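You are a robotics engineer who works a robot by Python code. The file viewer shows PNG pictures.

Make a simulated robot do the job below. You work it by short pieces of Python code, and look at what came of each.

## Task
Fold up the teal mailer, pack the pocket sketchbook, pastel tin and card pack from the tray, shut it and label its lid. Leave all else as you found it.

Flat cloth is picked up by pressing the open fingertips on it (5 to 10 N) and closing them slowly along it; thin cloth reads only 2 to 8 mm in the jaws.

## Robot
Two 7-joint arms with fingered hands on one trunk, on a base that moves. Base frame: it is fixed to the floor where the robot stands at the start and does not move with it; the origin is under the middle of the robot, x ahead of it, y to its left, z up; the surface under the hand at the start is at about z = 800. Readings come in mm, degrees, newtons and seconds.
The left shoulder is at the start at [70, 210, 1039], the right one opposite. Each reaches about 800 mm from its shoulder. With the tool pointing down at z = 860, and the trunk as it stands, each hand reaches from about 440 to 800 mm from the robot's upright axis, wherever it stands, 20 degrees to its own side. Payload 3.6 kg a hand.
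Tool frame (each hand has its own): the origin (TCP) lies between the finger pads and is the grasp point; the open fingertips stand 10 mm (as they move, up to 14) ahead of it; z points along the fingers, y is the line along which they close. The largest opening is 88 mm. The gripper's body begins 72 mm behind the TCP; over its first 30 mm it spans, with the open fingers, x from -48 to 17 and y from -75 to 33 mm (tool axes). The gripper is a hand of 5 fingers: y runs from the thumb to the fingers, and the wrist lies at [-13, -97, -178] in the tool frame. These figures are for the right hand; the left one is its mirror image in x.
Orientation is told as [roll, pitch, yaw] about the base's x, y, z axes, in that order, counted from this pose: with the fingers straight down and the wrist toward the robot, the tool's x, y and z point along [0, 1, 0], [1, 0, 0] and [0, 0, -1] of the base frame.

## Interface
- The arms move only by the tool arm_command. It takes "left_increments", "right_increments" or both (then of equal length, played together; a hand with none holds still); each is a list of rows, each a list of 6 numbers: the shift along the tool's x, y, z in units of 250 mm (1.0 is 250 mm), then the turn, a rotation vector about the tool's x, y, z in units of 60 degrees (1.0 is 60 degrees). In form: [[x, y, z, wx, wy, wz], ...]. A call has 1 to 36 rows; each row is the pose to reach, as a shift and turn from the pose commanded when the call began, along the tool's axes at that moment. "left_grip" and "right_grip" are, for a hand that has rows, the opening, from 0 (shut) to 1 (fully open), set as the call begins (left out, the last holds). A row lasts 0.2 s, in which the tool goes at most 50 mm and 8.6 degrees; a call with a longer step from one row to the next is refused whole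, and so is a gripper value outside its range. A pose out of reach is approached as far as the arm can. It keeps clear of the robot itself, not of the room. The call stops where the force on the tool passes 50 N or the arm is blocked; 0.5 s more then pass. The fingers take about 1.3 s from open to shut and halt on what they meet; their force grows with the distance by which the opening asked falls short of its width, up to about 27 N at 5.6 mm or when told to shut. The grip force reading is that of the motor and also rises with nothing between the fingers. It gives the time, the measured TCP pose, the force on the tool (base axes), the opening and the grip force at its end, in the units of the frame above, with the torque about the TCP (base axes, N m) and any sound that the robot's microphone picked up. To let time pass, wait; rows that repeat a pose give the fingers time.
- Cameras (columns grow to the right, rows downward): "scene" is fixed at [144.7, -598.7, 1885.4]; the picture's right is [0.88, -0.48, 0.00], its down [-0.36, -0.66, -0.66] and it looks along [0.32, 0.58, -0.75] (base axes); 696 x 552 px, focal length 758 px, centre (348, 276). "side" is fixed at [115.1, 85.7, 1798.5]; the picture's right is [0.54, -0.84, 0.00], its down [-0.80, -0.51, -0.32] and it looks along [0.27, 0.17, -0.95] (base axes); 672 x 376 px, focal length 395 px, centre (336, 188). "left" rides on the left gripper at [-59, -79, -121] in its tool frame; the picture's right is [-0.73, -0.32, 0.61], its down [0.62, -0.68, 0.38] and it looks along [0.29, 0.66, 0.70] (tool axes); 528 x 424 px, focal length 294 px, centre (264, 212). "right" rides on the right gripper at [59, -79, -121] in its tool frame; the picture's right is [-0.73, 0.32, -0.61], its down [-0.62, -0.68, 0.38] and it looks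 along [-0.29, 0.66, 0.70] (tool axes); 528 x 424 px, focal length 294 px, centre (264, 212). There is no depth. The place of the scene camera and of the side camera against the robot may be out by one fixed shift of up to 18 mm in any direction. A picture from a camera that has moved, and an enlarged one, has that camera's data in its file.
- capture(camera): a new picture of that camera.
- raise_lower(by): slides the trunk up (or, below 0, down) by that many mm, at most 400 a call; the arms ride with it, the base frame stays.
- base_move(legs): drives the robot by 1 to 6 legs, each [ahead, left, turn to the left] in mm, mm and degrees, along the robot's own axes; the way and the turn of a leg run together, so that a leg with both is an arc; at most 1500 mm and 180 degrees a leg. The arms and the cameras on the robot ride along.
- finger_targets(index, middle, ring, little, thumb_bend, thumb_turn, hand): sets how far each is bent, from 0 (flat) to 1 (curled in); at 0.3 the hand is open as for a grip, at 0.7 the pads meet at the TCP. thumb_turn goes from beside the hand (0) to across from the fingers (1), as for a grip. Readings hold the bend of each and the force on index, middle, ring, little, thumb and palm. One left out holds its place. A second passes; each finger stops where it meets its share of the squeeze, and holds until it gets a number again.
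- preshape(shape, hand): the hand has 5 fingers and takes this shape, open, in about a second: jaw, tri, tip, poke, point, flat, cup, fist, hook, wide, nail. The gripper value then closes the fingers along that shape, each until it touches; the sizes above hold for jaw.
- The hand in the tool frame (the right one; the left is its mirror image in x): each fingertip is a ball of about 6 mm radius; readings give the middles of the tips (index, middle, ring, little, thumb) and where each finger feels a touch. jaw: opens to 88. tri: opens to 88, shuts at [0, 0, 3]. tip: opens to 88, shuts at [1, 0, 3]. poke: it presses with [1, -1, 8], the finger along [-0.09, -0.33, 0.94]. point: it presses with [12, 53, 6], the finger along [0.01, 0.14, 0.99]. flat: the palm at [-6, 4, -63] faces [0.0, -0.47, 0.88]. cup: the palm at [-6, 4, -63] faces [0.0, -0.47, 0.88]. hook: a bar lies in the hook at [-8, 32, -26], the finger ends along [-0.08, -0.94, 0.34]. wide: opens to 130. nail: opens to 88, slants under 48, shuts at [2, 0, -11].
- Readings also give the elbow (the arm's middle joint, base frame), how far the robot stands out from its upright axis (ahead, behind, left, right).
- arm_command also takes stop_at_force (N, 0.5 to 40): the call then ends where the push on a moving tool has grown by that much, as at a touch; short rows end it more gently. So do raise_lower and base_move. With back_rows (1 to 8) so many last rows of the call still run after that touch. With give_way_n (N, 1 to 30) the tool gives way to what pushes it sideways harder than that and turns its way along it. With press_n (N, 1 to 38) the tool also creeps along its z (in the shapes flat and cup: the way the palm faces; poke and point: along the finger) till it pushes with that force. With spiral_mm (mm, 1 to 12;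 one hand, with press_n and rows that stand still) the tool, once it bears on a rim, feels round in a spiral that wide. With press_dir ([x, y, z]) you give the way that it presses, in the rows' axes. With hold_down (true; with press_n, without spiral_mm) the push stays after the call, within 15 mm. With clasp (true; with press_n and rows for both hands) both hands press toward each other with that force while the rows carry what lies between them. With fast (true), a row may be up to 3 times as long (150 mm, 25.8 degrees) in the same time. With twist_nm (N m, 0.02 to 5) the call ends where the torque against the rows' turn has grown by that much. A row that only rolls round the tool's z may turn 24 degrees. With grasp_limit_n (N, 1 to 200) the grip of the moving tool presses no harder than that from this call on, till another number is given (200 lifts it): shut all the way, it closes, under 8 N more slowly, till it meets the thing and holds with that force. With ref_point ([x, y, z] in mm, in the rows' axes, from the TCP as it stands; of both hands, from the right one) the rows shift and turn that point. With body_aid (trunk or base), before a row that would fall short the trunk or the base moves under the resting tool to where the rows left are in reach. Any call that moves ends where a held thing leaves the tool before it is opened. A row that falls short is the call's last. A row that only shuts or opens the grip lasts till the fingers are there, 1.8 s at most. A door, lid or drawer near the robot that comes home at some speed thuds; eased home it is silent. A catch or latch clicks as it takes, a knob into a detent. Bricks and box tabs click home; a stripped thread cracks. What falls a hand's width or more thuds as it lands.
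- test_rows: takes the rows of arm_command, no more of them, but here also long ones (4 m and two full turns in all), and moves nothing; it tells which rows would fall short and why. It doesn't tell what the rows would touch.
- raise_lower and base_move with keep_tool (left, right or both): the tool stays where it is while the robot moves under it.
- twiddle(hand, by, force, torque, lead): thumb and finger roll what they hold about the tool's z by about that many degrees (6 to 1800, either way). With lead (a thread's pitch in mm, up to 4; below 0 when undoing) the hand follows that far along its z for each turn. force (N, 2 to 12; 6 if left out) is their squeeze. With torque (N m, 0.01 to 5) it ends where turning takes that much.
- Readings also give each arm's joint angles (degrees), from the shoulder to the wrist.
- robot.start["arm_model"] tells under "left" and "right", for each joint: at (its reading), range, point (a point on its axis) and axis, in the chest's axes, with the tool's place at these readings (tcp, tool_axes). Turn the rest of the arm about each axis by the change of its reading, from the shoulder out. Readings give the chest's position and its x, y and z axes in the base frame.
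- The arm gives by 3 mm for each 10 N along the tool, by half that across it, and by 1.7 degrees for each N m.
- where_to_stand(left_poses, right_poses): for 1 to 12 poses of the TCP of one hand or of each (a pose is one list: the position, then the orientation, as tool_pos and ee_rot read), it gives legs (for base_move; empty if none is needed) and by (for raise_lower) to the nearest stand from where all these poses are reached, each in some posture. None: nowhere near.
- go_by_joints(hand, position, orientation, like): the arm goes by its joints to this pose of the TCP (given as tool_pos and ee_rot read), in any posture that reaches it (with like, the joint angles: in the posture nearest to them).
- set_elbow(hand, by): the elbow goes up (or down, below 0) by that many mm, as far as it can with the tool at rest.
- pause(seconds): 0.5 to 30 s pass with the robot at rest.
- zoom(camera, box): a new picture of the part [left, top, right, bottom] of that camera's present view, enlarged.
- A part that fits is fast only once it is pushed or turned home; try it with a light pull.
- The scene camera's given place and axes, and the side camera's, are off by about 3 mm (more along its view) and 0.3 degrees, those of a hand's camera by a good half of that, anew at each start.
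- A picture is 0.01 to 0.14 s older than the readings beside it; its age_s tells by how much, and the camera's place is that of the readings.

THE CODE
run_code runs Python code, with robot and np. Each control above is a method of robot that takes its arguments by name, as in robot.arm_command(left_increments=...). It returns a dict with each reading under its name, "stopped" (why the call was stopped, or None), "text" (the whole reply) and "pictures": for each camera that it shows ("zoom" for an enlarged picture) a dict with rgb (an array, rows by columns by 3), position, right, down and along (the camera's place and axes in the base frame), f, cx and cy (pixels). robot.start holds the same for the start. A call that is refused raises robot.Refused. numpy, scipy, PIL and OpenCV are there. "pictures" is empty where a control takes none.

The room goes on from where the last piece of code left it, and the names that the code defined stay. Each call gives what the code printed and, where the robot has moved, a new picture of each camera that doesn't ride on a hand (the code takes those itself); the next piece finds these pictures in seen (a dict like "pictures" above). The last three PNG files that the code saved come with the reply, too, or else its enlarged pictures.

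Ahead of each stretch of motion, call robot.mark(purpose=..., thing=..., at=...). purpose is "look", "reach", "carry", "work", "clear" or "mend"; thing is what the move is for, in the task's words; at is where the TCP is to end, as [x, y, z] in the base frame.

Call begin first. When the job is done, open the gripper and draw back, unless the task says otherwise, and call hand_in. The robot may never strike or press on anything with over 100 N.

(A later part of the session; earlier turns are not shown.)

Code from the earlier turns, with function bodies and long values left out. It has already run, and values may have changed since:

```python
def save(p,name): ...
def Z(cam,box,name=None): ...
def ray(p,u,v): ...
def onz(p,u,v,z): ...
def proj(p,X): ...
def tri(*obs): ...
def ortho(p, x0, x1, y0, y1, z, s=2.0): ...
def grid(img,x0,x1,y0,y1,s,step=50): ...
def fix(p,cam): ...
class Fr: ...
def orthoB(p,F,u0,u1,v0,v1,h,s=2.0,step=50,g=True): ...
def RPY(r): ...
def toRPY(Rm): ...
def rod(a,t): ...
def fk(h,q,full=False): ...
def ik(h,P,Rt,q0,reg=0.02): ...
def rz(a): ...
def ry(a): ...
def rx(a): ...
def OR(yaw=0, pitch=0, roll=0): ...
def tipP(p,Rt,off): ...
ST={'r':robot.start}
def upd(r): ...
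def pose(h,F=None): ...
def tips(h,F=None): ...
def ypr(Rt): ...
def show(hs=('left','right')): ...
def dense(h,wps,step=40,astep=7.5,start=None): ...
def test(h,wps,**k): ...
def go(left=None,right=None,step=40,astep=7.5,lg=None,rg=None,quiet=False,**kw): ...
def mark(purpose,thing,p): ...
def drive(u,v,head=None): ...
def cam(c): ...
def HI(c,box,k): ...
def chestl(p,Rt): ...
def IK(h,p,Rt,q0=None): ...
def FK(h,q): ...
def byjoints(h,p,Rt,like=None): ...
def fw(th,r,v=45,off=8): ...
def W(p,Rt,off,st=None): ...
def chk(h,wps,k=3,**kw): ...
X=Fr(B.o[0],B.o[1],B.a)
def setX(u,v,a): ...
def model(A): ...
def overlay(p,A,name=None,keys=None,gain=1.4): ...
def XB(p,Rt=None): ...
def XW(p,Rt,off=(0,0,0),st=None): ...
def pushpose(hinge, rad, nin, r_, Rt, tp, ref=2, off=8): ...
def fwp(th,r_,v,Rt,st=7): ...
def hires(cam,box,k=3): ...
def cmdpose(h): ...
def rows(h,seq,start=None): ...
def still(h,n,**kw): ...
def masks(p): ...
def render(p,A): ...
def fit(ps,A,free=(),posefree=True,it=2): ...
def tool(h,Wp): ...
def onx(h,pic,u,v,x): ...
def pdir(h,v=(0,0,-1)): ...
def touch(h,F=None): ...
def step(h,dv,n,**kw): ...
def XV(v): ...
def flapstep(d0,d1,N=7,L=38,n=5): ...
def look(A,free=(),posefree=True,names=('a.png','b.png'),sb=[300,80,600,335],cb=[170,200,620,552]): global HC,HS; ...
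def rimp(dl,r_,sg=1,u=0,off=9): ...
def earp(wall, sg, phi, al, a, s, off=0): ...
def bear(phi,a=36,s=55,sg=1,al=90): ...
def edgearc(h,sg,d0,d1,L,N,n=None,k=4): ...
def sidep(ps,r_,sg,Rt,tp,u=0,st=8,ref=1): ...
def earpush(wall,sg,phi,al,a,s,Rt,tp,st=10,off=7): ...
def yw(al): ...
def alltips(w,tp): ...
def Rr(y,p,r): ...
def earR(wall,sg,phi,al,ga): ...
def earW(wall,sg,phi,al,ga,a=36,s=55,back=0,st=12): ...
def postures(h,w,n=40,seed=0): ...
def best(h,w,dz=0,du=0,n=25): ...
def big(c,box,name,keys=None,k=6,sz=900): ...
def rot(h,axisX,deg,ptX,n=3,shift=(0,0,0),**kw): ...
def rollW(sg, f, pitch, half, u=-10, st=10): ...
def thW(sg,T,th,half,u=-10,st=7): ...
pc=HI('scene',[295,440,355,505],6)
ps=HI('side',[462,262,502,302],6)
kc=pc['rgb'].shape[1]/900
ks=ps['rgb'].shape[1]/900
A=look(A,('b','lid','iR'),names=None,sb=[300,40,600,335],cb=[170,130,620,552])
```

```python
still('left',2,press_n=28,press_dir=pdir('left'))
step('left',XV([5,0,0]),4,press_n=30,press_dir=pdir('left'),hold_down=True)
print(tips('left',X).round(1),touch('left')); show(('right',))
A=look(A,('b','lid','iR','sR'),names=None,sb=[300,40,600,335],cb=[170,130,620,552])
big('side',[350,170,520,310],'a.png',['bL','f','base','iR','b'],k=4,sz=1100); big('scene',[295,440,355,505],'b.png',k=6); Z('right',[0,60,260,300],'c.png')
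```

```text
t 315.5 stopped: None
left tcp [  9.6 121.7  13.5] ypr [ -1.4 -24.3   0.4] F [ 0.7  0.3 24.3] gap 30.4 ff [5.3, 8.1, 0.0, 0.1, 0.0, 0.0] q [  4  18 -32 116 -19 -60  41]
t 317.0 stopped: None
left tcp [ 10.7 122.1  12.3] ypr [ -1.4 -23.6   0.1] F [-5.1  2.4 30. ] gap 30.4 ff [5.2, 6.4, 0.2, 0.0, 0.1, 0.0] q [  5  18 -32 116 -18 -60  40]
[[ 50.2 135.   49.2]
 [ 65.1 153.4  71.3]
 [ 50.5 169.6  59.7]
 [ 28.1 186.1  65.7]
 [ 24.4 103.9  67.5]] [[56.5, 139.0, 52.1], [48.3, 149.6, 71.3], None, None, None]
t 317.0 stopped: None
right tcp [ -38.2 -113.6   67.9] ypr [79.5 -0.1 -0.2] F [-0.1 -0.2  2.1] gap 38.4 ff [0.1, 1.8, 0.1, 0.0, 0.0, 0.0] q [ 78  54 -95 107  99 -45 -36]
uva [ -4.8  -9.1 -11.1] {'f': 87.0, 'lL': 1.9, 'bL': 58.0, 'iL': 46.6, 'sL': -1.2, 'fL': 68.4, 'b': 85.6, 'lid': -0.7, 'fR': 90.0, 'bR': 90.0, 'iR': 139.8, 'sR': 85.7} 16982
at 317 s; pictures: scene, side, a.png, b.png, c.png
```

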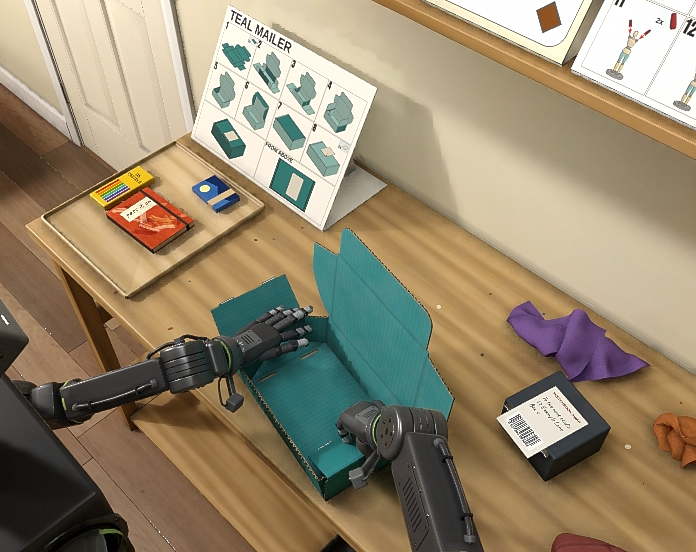

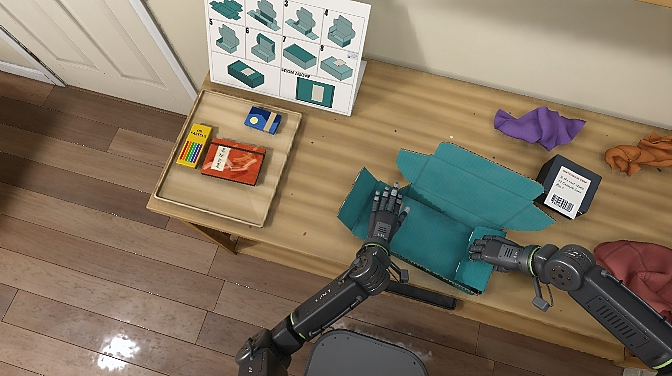

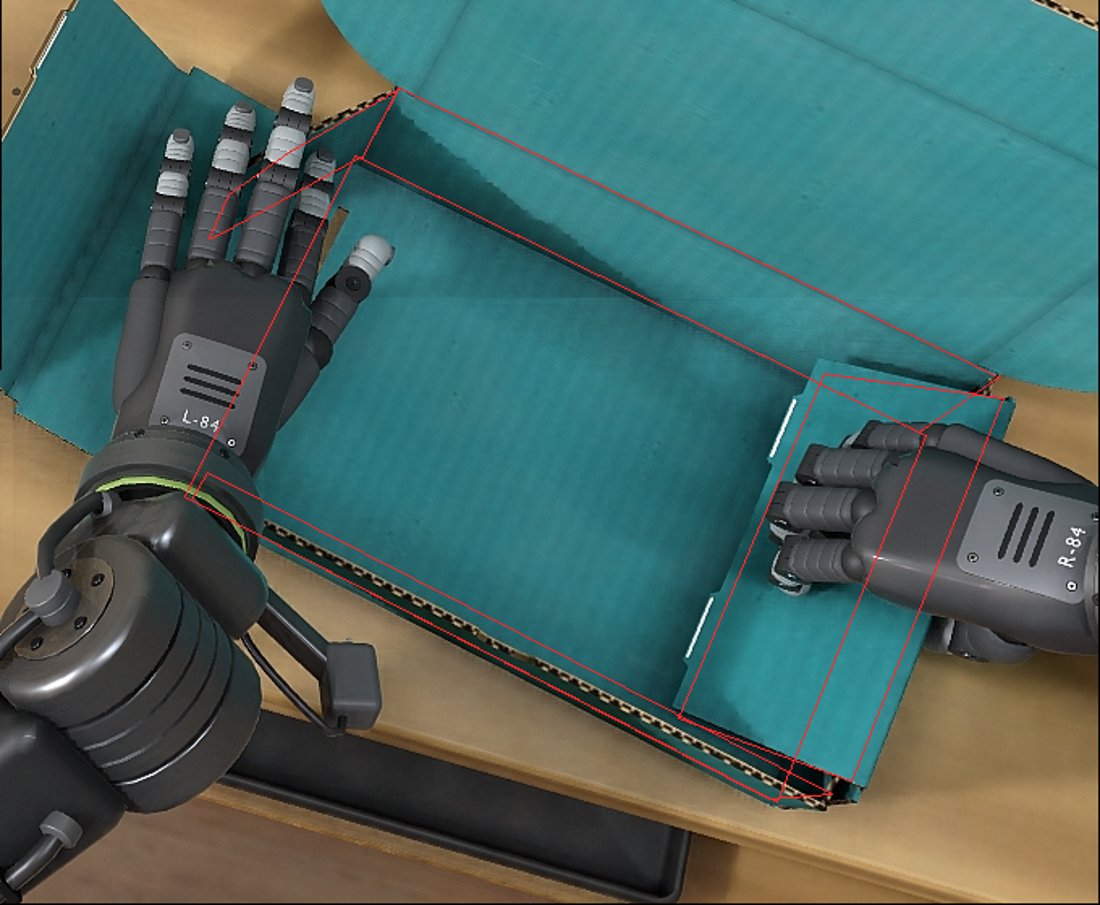

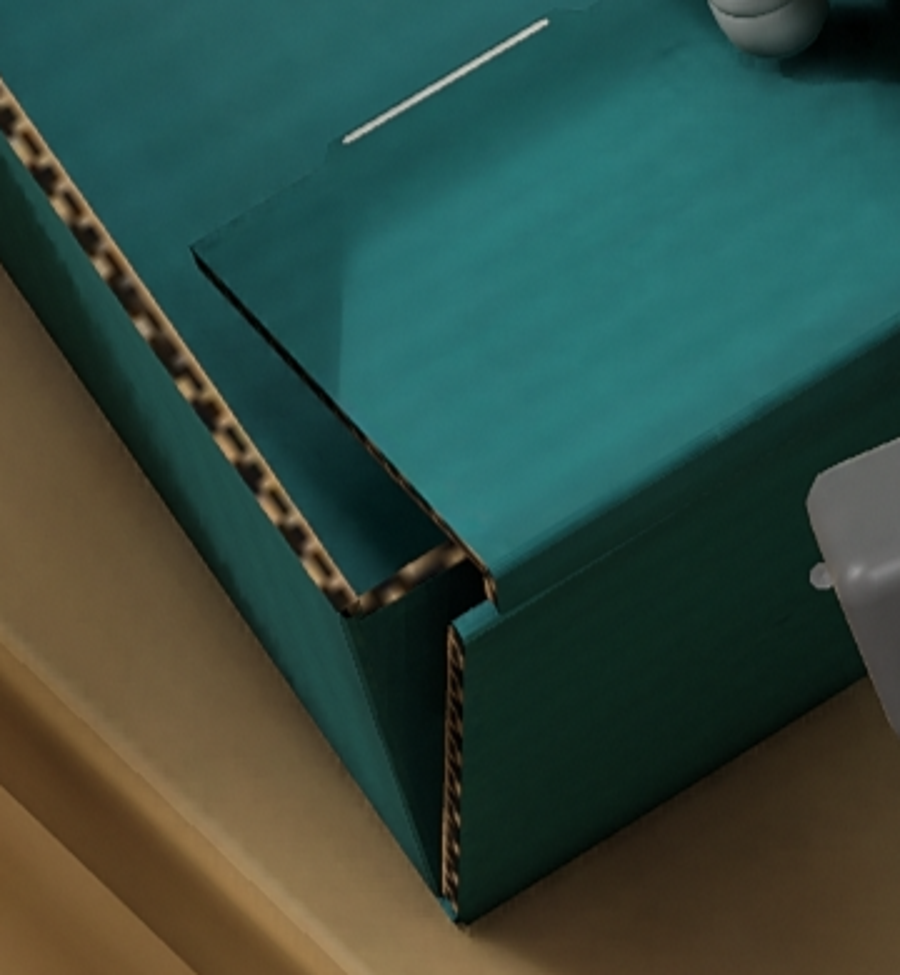

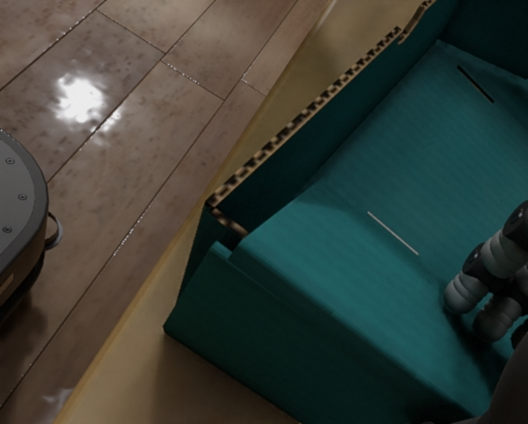

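```python
print(tips('right',X).round(1))
mark('work','mailer right inner wall',thW(-1,(131,36),0,12)[0])
r=go(right=[thW(-1,(130.5,60),0,25.8,st=4),thW(-1,(130.5,46),0,25.8,st=4)],stop_at_force=10)
print(tips('right',X).round(1),touch('right')); show(('left',))
big('side',[350,170,520,310],'a.png',['f','base','b'],k=4,sz=1100); big('scene',[295,440,355,505],'b.png',k=6); Z('right',[0,60,260,300],'c.png')
```

```text
[[ -18.3  -83.7   64. ]
 [  -3.8  -85.5   64.7]
 [   9.9  -82.5   68. ]
 [  23.2  -80.3   78.8]
 [ -12.8 -134.9   66.3]]
t 319.0 stopped: None
right tcp [ -33.8 -110.6   48.9] ypr [78.7  0.1 -0.1] F [0.5 1.  2.1] gap 40.6 ff [0.5, 1.0, 0.0, 0.0, 0.0, 0.1] q [ 76  53 -96 105  98 -43 -35]
[[ -13.7  -78.8   45.8]
 [   0.8  -78.8   45.8]
 [  13.9  -79.    48.9]
 [  27.3  -77.    59.6]
 [  -8.5 -132.7   47.6]] [[-13.5, -82.2, 42.2], [3.2, -78.8, 39.1], None, None, None]
t 319.0 stopped: None
left tcp [ 11.2 122.   12.5] ypr [ -1.5 -23.7   0.2] F [-4.8  1.4 30.5] gap 30.8 ff [6.5, 6.5, 2.3, 0.0, 0.1, 0.0] q [  5  18 -32 116 -18 -60  40]
at 319 s; pictures: scene, side, a.png, b.png, c.png
```

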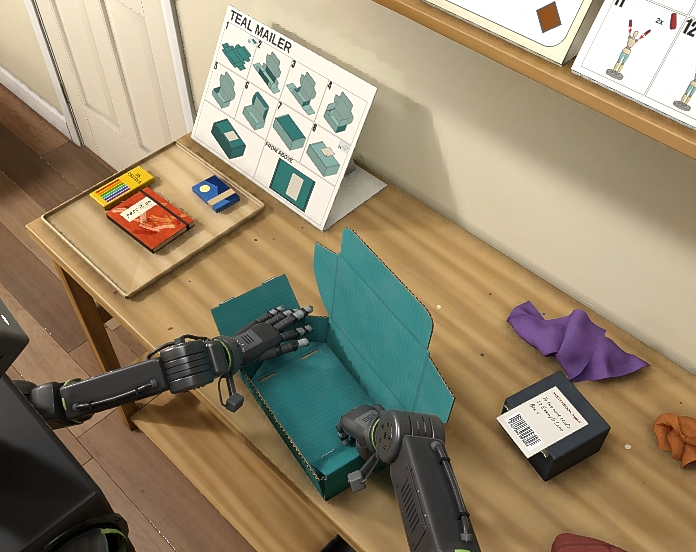

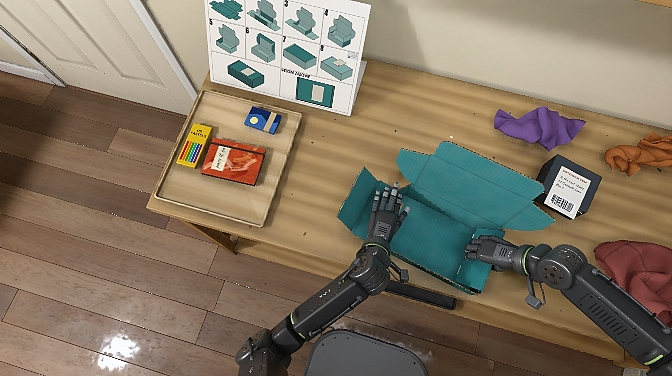

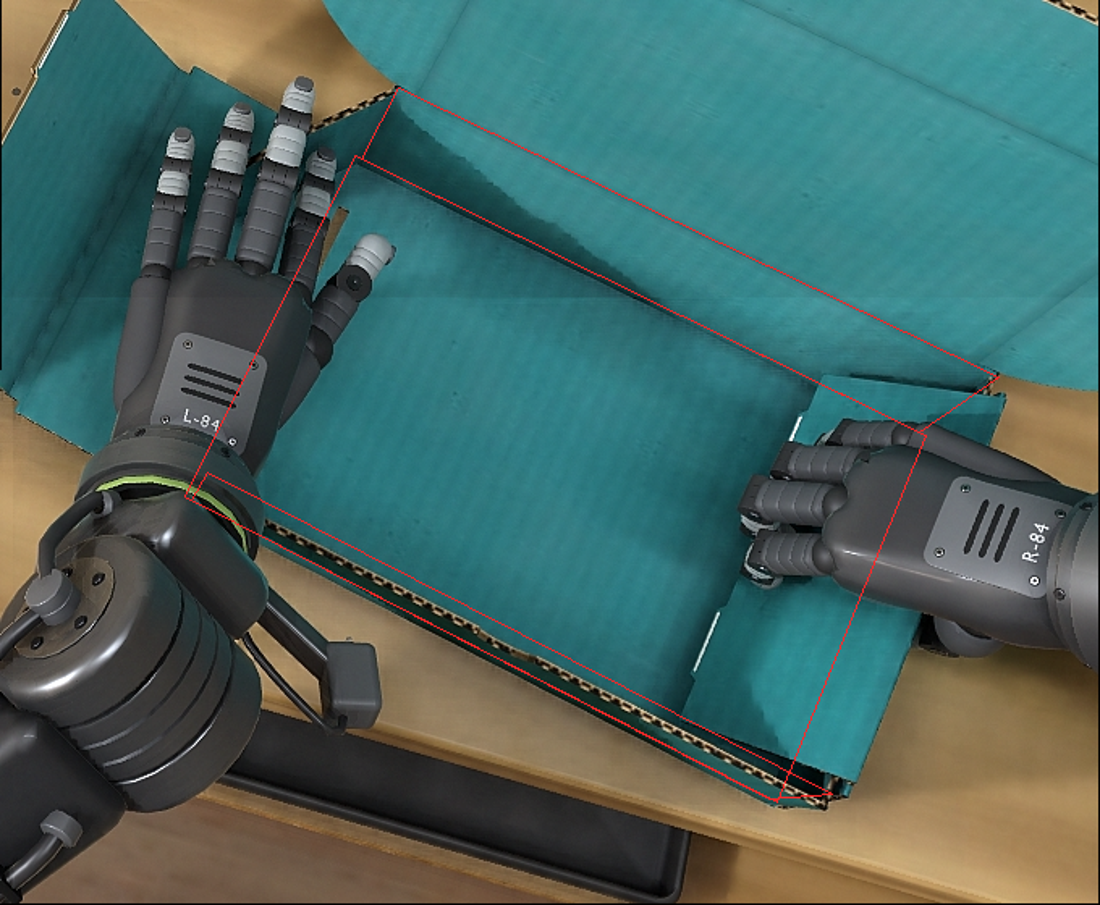

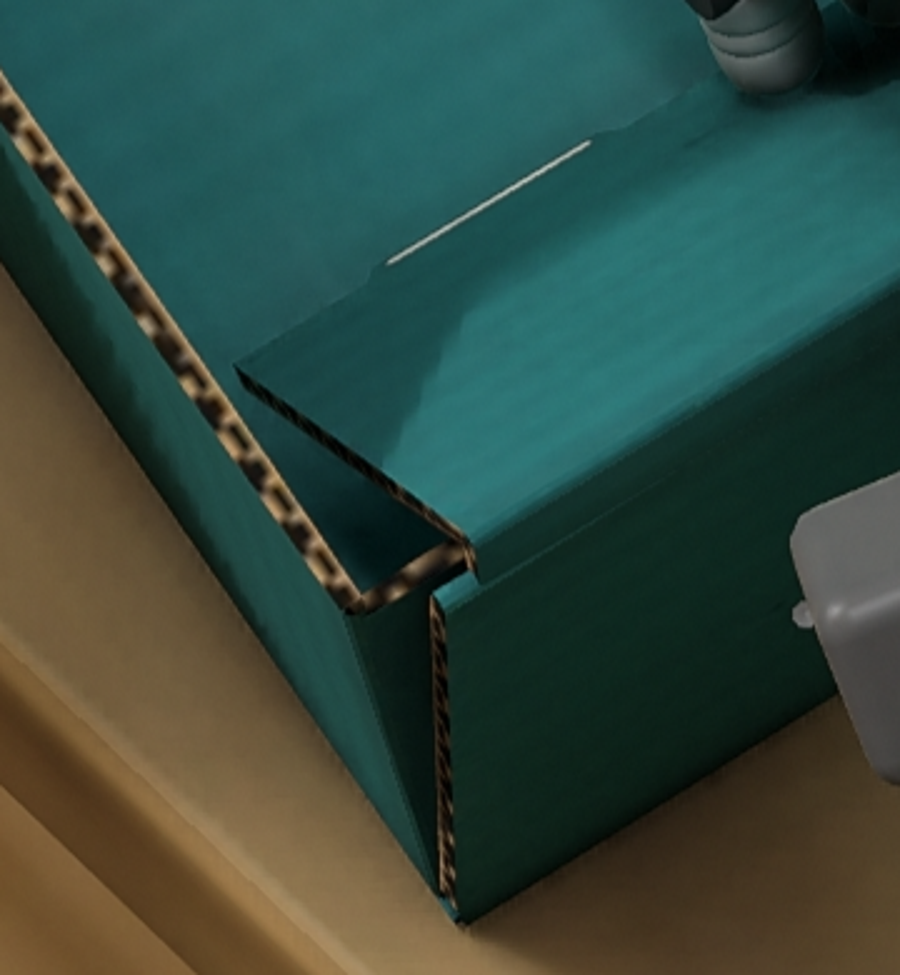

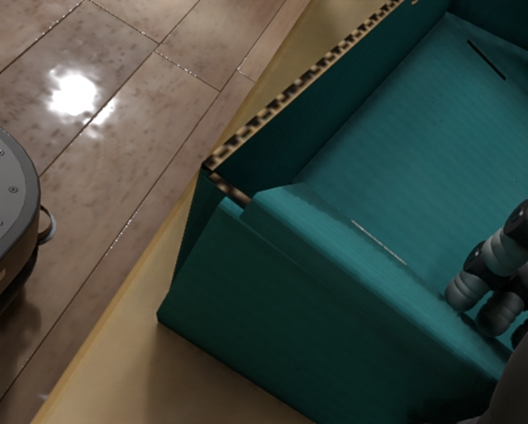

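```python
r=go(right=[thW(-1,(132,44),0,18.3,st=12),thW(-1,(131.5,37),0,18.3,st=3)],rg=0.28)
print(tips('right',X).round(1),touch('right')); show(('left',)); print(r.get('sound'), [k for k in r if 'sound' in k or 'heard' in k])
big('scene',[295,430,365,505],'b.png',k=6); Z('right',[0,60,330,360],'c.png'); big('side',[440,200,520,300],'a.png',k=6,sz=800)
```

```text
t 320.2 stopped: stopped in row 4 (right hand): the held thing left the tool; the commanded pose is now the measured one
right tcp [ -35.6 -116.4   43.2] ypr [79.2 -0.3  0.2] F [1.1 2.8 0.4] gap 32.5 ff [2.3, 1.0, 0.2, 0.0, 1.1, 0.0] q [ 74  54 -95 105  99 -43 -38]
[[ -14.5  -87.2   38.5]
 [  -0.4  -85.8   40.4]
 [  13.1  -87.5   43.2]
 [  26.5  -90.6   53. ]
 [  -9.  -129.4   41. ]] [[-14.6, -90.3, 36.7], [-1.3, -90.4, 38.3], None, None, [-9.3, -123.4, 41.3]]
t 320.2 stopped: stopped in row 4 (right hand): the held thing left the tool; the commanded pose is now the measured one
left tcp [ 11.  121.2  13.1] ypr [ -1.3 -23.6   0.3] F [-4.7  1.6 31.1] gap 30.5 ff [5.5, 6.7, 1.7, 0.0, 0.0, 0.1] q [  5  18 -32 116 -18 -61  40]
None []
at 320 s; pictures: scene, side, b.png, c.png, a.png
```

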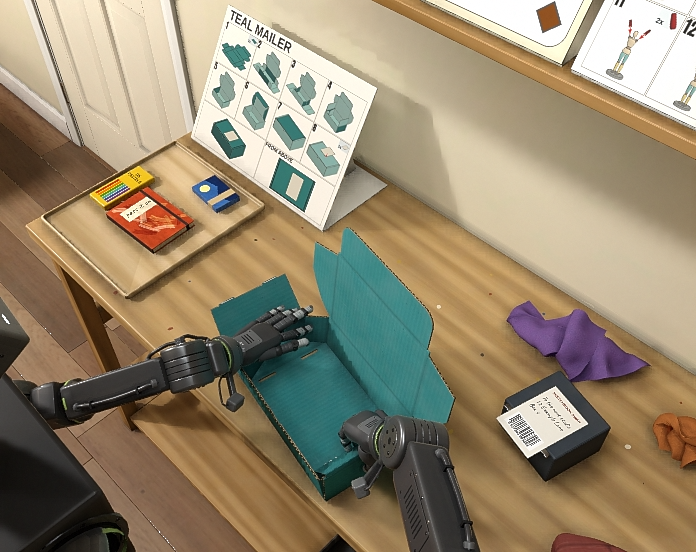

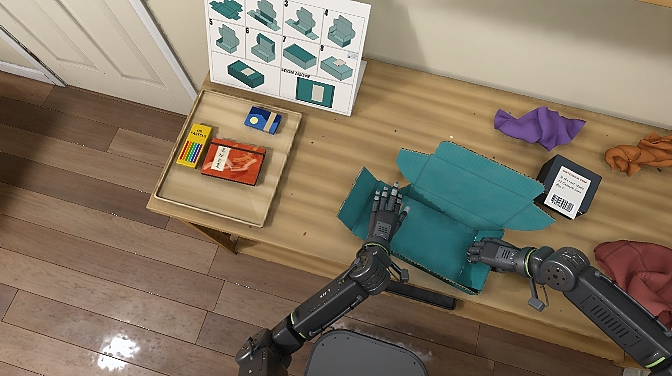

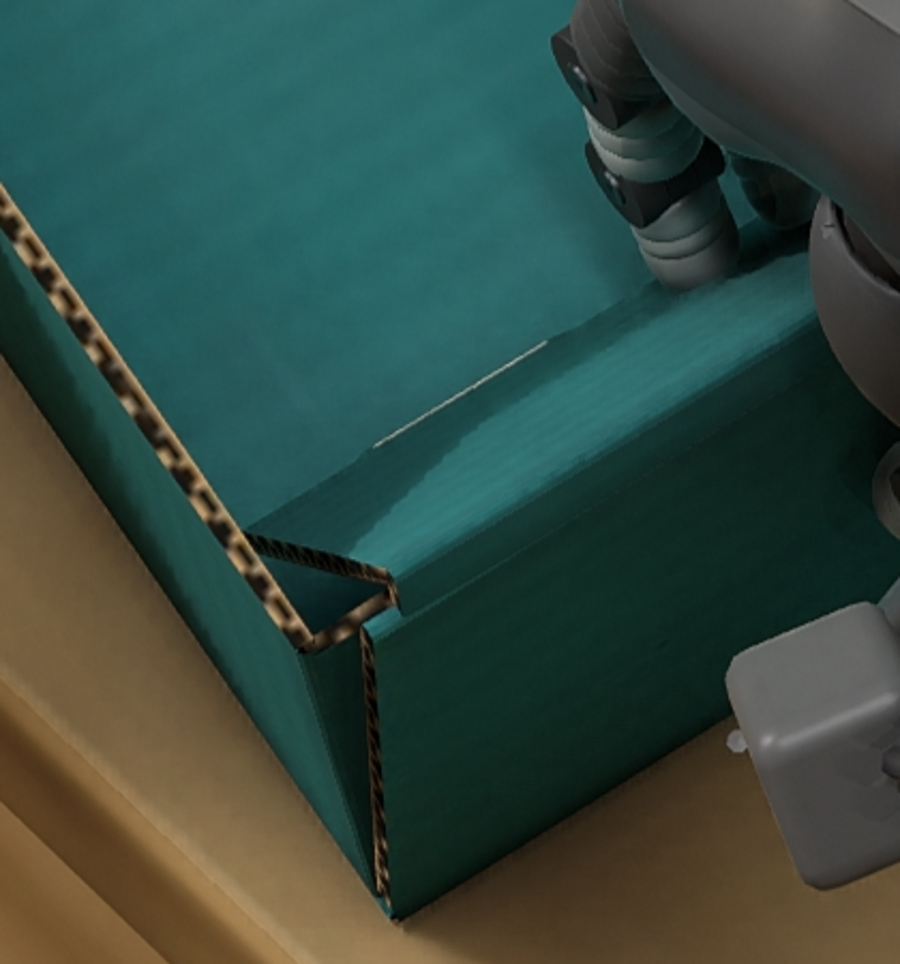

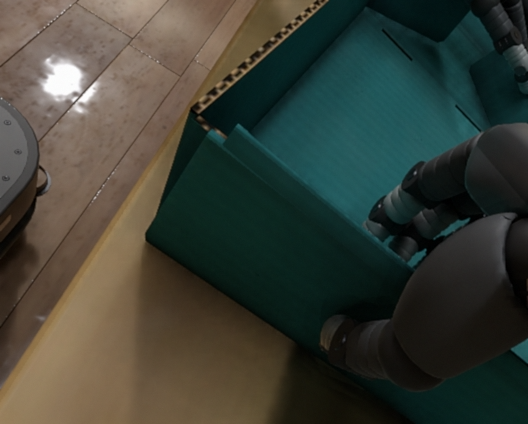

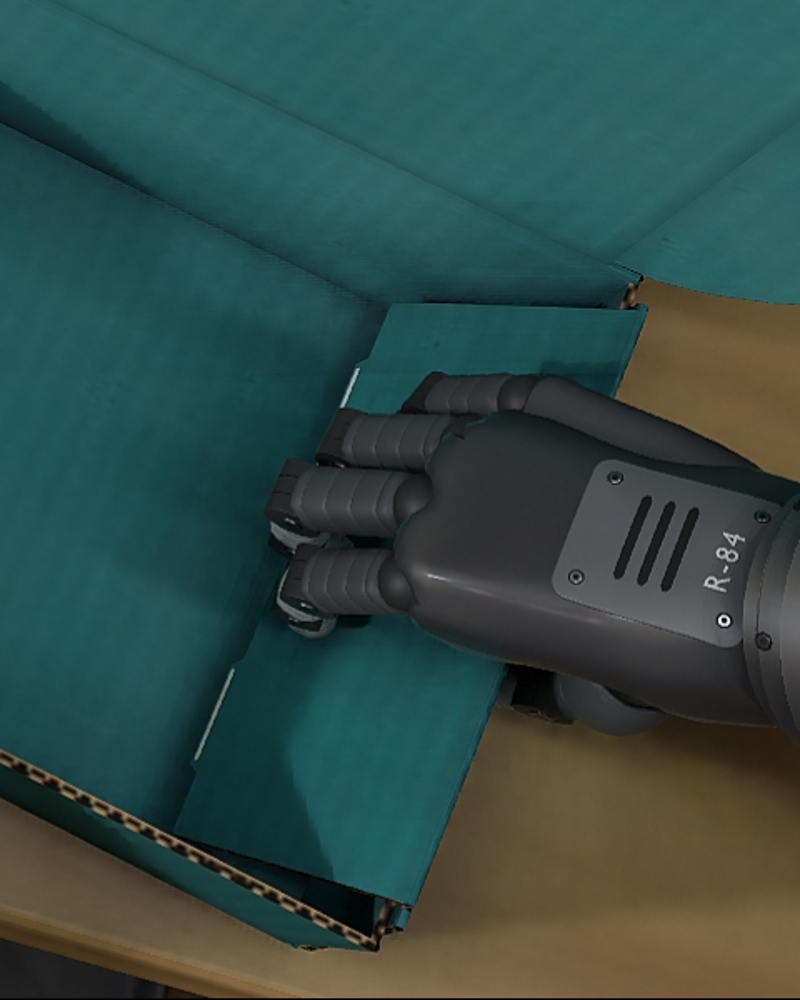

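```python
r=go(right=[thW(-1,(131,39),0,15,st=3),thW(-1,(131,37),0,15,st=1)],rg=0.2)
print(tips('right',X).round(1),touch('right')); print(r['text'][:400])
big('scene',[295,430,365,505],'b.png',k=6); Z('right',[0,60,330,360],'c.png'); big('side',[440,200,520,300],'a.png',k=6,sz=800)
```

```text
t 321.7 stopped: None
right tcp [ -35.4 -120.    43.4] ypr [79.  -0.2  0. ] F [2.6 5.9 1.6] gap 31.4 ff [3.6, 2.7, 1.2, 0.0, 0.4, 0.0] q [ 74  54 -95 105  98 -43 -38]
[[ -14.1  -90.6   40.5]
 [   0.6  -89.3   40.6]
 [  14.3  -91.9   42.8]
 [  27.8  -95.9   52.9]
 [  -9.7 -130.2   42.5]] [[-13.5, -93.1, 38.2], [1.0, -93.8, 37.8], [14.6, -95.1, 40.9], None, [-9.3, -123.4, 42.6]]
clock: 321.7
left_tool_pos: [401.5, 109.9, 812.8]
left_ee_rot: [0.4, -23.4, 14.4]
left_wrist_force: [-3.4, -1.0, 30.5]
left_still pressing with: 30
left_wrist_torque: [-0.24, 1.05, -0.05]
left_finger_gap: 30.1
left_finger_force: 7.3
left_shape: fingers
left_bend: [0.1, 0.0, 0.01, 0.0, 0.32, 0.0]
left_finger forces: [6.0, 7.6, 0.4, 0.1, 0.0, 0.1]
left_fingertips: [[-8.1, 71.2, -9.9], [8.5, 95.6, -2
at 322 s; pictures: scene, side, b.png, c.png, a.png
```

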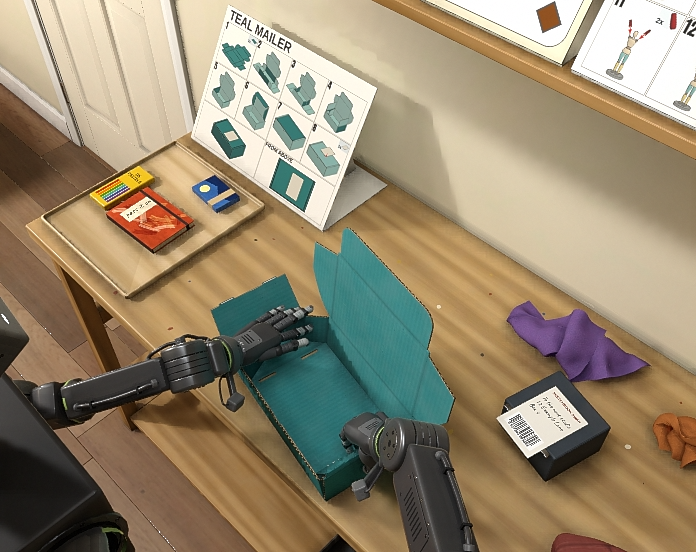

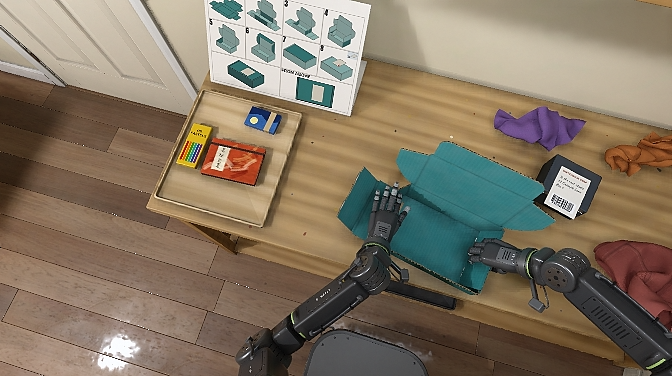

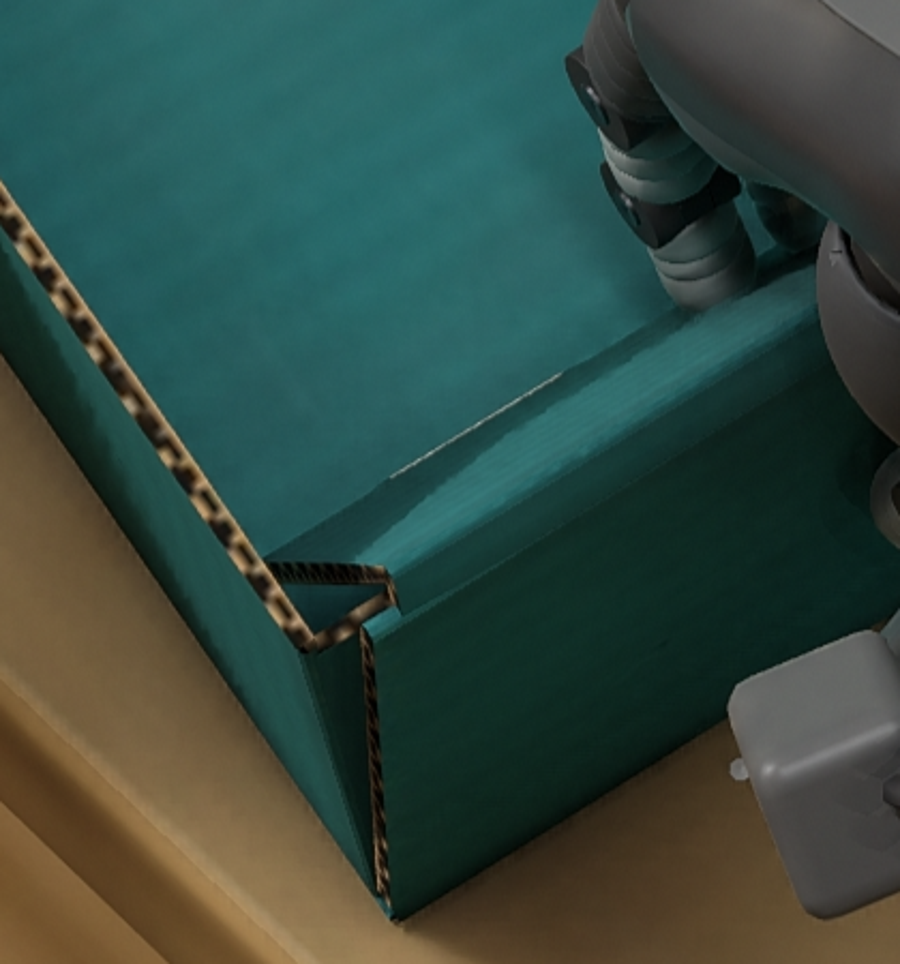

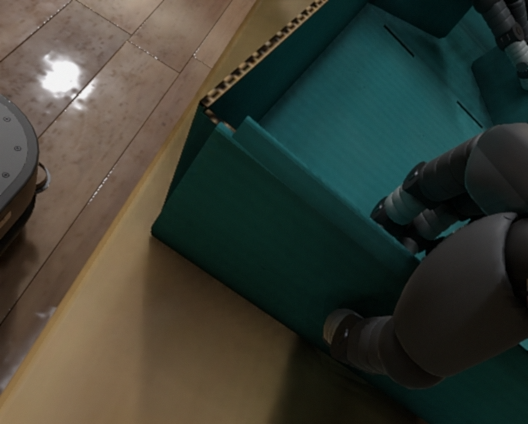

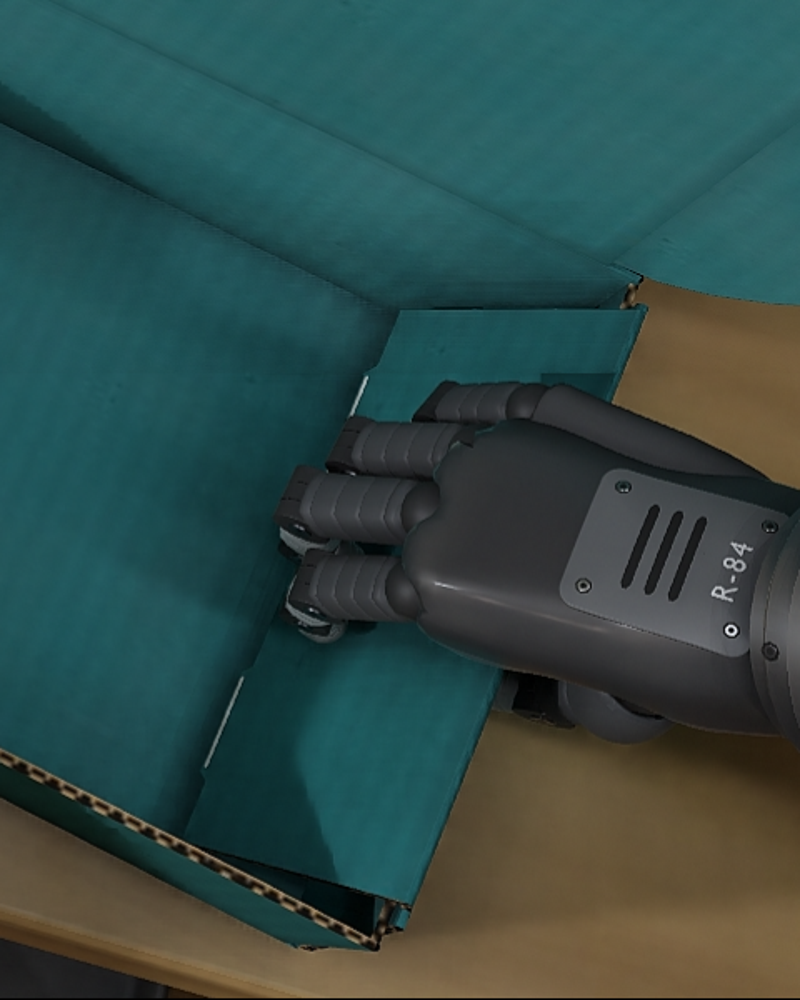

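```python
pc=HI('scene',[295,430,365,505],6); ps=HI('side',[440,200,520,300],6)
kc=pc['rgb'].shape[1]/900; ks=ps['rgb'].shape[1]/800
for nm,a,b in [('tab front end',(390,478),(205,768)),('tab back end',(562,374),(243,678)),('hinge2 front',(388,570),(410,905)),('wall corner',(308,648),(378,945))]:
    p,e=tri((pc,a[0]*kc,a[1]*kc),(ps,b[0]*ks,b[1]*ks)); print(nm,X.l(p).round(1),np.round(e,1))
big('side',[440,200,520,300],'a.png',None,k=6,sz=800)
pl=cam('left'); save(pl,'c.png'); big('side',[462,222,502,242],'b.png',k=6)
print(ST['r']['right_wrist_torque'])
```

```text
tab front end [-54.7 -84.6  16.4] [0.3 0.3]
tab back end [-30.3 -84.6  16.7] [0.3 0.3]
hinge2 front [ -77.  -122.5   81.2] [0.2 0.2]
wall corner [ -87.  -121.7   72.4] [0.1 0.1]
[0.06, -0.04, 0.0]
at 322 s; pictures: a.png, c.png, b.png
```

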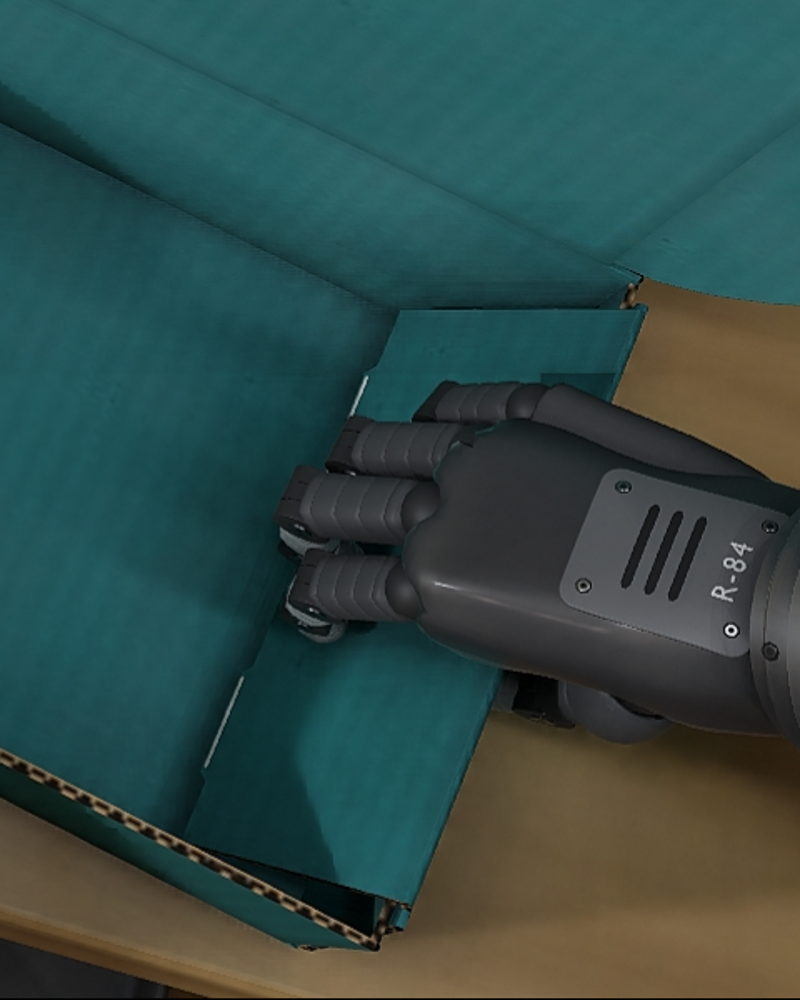

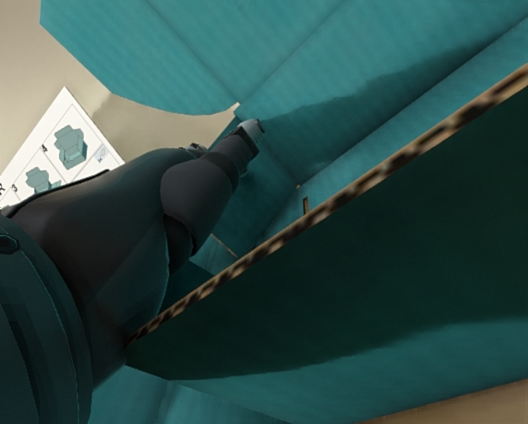

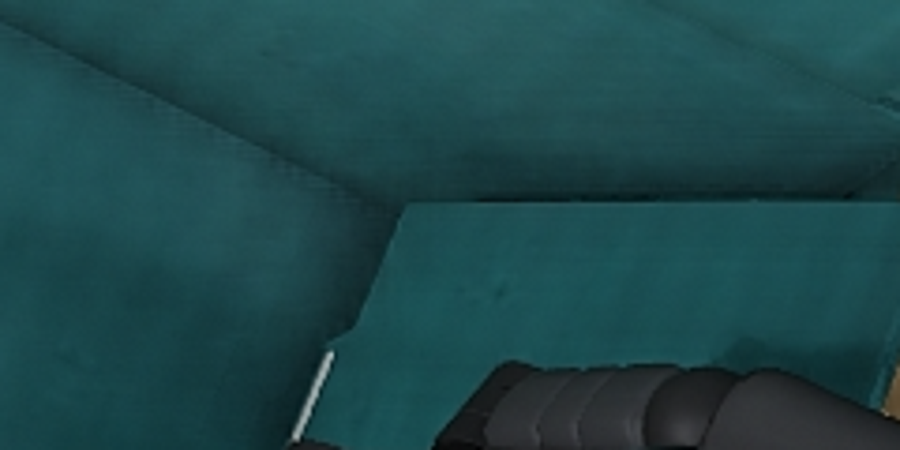

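```python
r=go(right=[thW(-1,(131,35),0,12,st=2),thW(-1,(131,32),0,10.5,st=1.5)],rg=0.0)
print(tips('right',X).round(1),touch('right')); 
def snd(r): print('SOUND:',[l for l in r['text'].split('\n') if 'sound' in l.lower() or 'click' in l.lower() or 'heard' in l.lower()])
snd(r); show(('left',))
big('scene',[295,430,365,505],'b.png',k=6); Z('right',[0,60,330,360],'c.png'); big('side',[440,200,520,300],'a.png',k=6,sz=800)
```

```text
t 323.5 stopped: stopped in row 7 (right hand): the held thing left the tool; the commanded pose is now the measured one
right tcp [ -36.2 -120.5   37.8] ypr [78.9 -0.7 -0.1] F [0.8 4.1 2. ] gap 29.7 ff [2.9, 1.5, 0.6, 0.0, 0.1, 0.0] q [ 73  54 -95 105  98 -42 -38]
[[ -13.9  -93.2   34.8]
 [  -0.6  -91.2   35.5]
 [  13.5  -92.7   38.2]
 [  27.1  -96.7   47.5]
 [ -10.4 -130.8   36.8]] [[-14.2, -96.0, 33.1], [-0.7, -97.2, 32.7], [13.5, -97.4, 36.4], None, None]
SOUND: []
t 323.5 stopped: stopped in row 7 (right hand): the held thing left the tool; the commanded pose is now the measured one
left tcp [ 11.3 121.2  13. ] ypr [ -1.3 -23.5   0.3] F [-2.4  1.5 28.4] gap 30.1 ff [4.7, 6.4, 1.7, 0.1, 0.0, 0.1] q [  5  18 -32 116 -18 -61  40]
at 323 s; pictures: scene, side, b.png, c.png, a.png
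```

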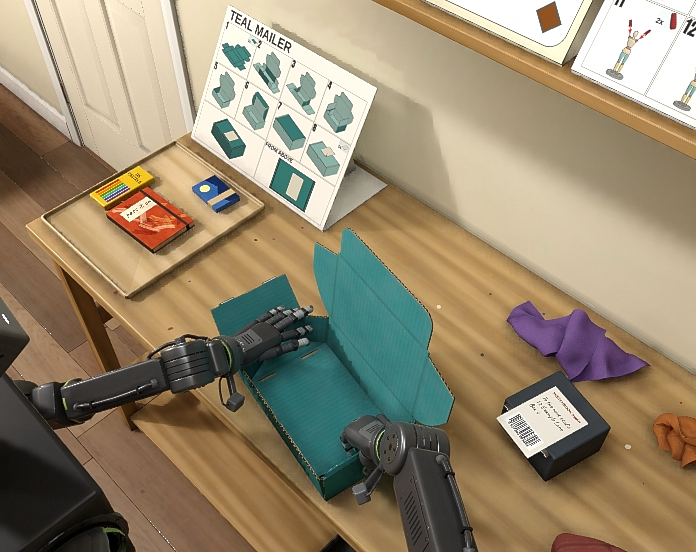

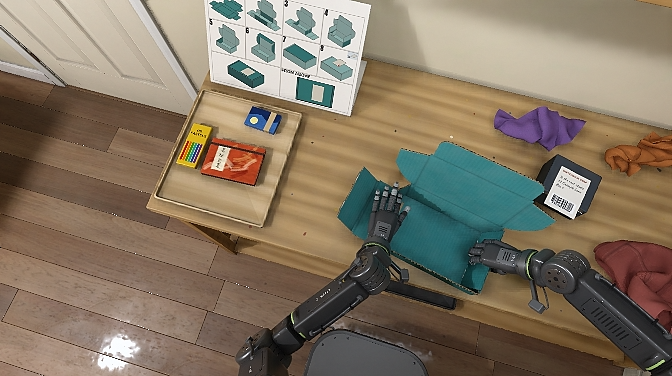

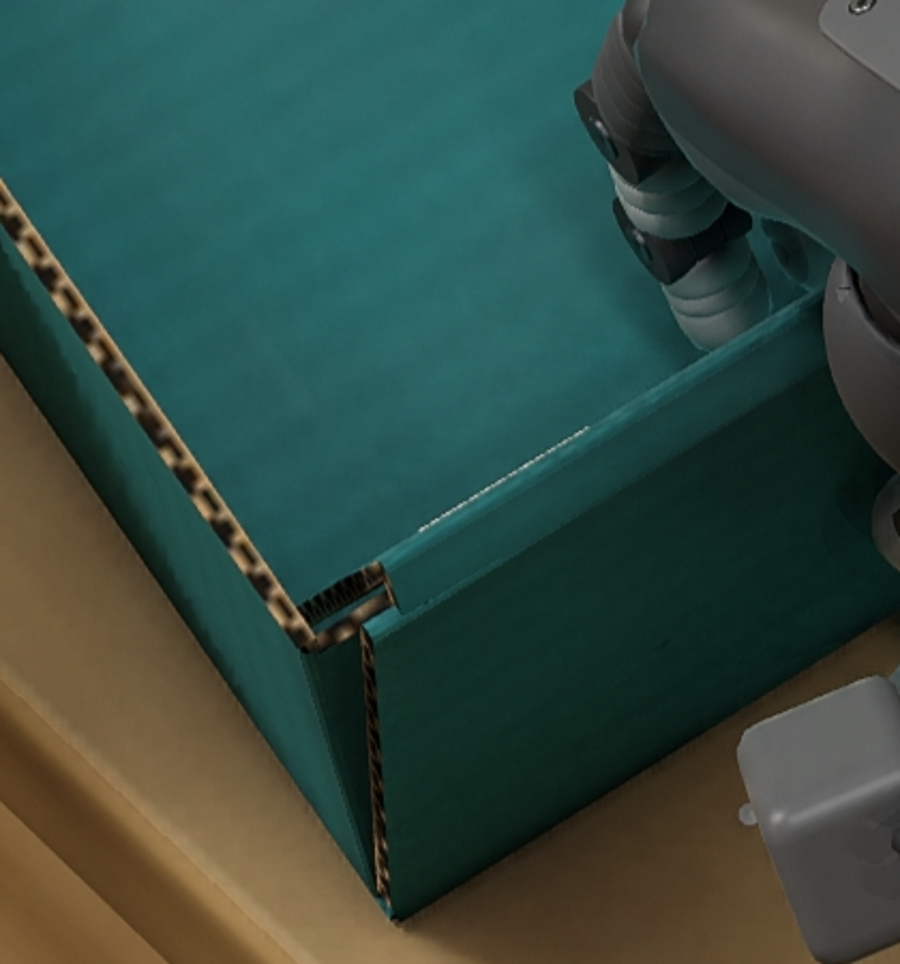

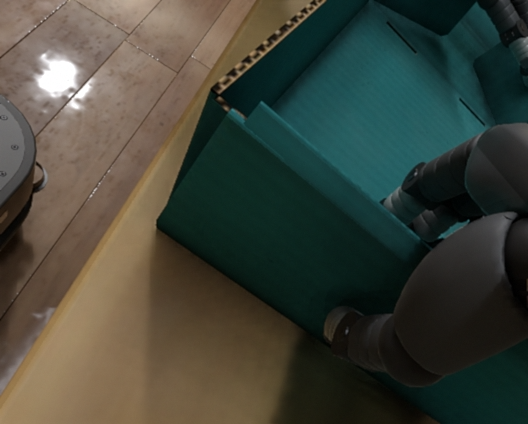

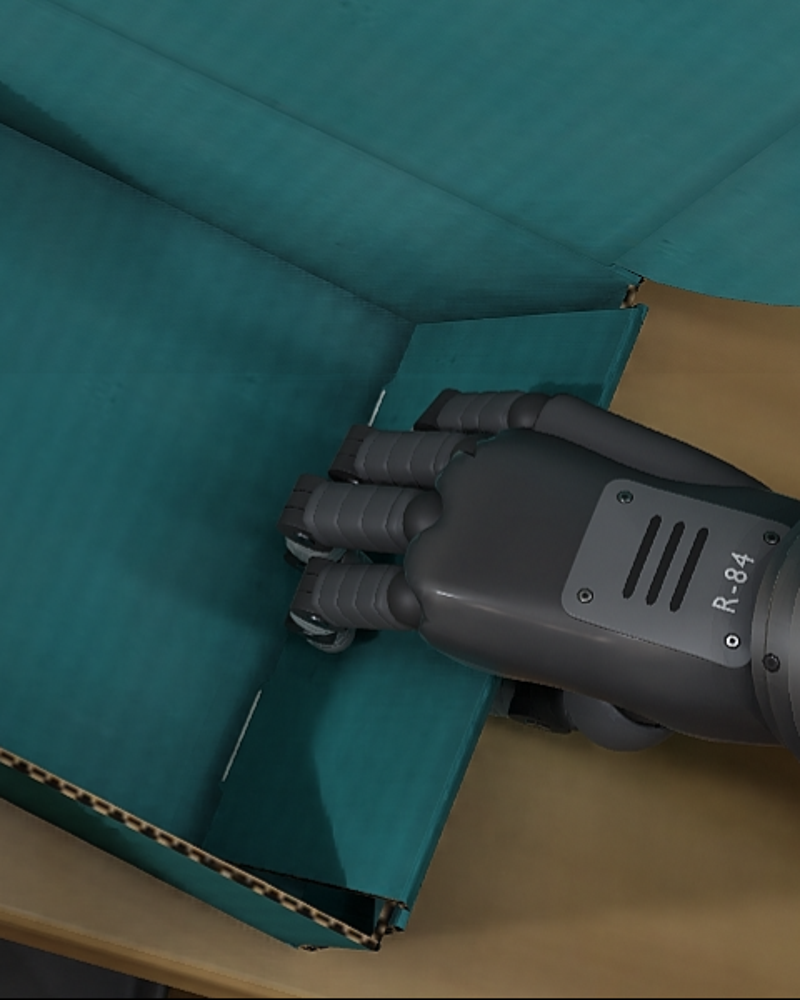

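```python
r=step('right',XV([0,-9,-2]),4,right_grip=0)
print(tips('right',X).round(1)); snd(r)
r=still('right',1,right_grip=0)
print(tips('right',X).round(1),touch('right')); snd(r); show(('left',))
big('scene',[295,430,365,505],'b.png',k=6); Z('right',[0,60,330,360],'c.png'); big('side',[440,200,520,300],'a.png',k=6,sz=800)
```

```text
t 324.5 stopped: stopped in row 3 (right hand): the held thing left the tool; the commanded pose is now the measured one
right tcp [ -35.8 -122.9   39.2] ypr [79.  -0.7 -0.3] F [2.  3.1 0.4] gap 29.2 ff [2.8, 1.0, 0.5, 0.0, 0.3, 0.0] q [ 73  55 -95 105  98 -42 -39]
[[ -13.1  -95.5   36.1]
 [   0.2  -93.5   36.9]
 [  14.3  -94.9   39.7]
 [  27.9  -98.9   49. ]
 [  -9.5 -131.9   38.5]]
SOUND: []
t 325.4 stopped: None
right tcp [ -35.9 -123.2   38.9] ypr [78.9 -0.7 -0.3] F [ 1.   1.5 -0.2] gap 23.6 ff [5.7, 2.4, 0.3, 0.2, 7.7, 0.0] q [ 73  55 -95 105  98 -42 -38]
[[ -14.   -97.8   34.8]
 [   1.4  -97.9   35.7]
 [  14.2  -98.3   39. ]
 [  27.1 -102.2   49.5]
 [  -9.1 -128.6   37.8]] [[-14.4, -102.0, 33.5], [2.3, -101.7, 34.9], None, None, [-10.0, -124.9, 38.2]]
SOUND: []
t 325.4 stopped: None
left tcp [ 11.4 121.1  13.1] ypr [ -1.3 -23.6   0.1] F [-2.9  2.6 29.9] gap 30.1 ff [5.8, 6.4, 2.2, 0.0, 0.1, 0.1] q [  5  18 -32 116 -18 -61  40]
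at 326 s; pictures: scene, side, b.png, c.png, a.png
```

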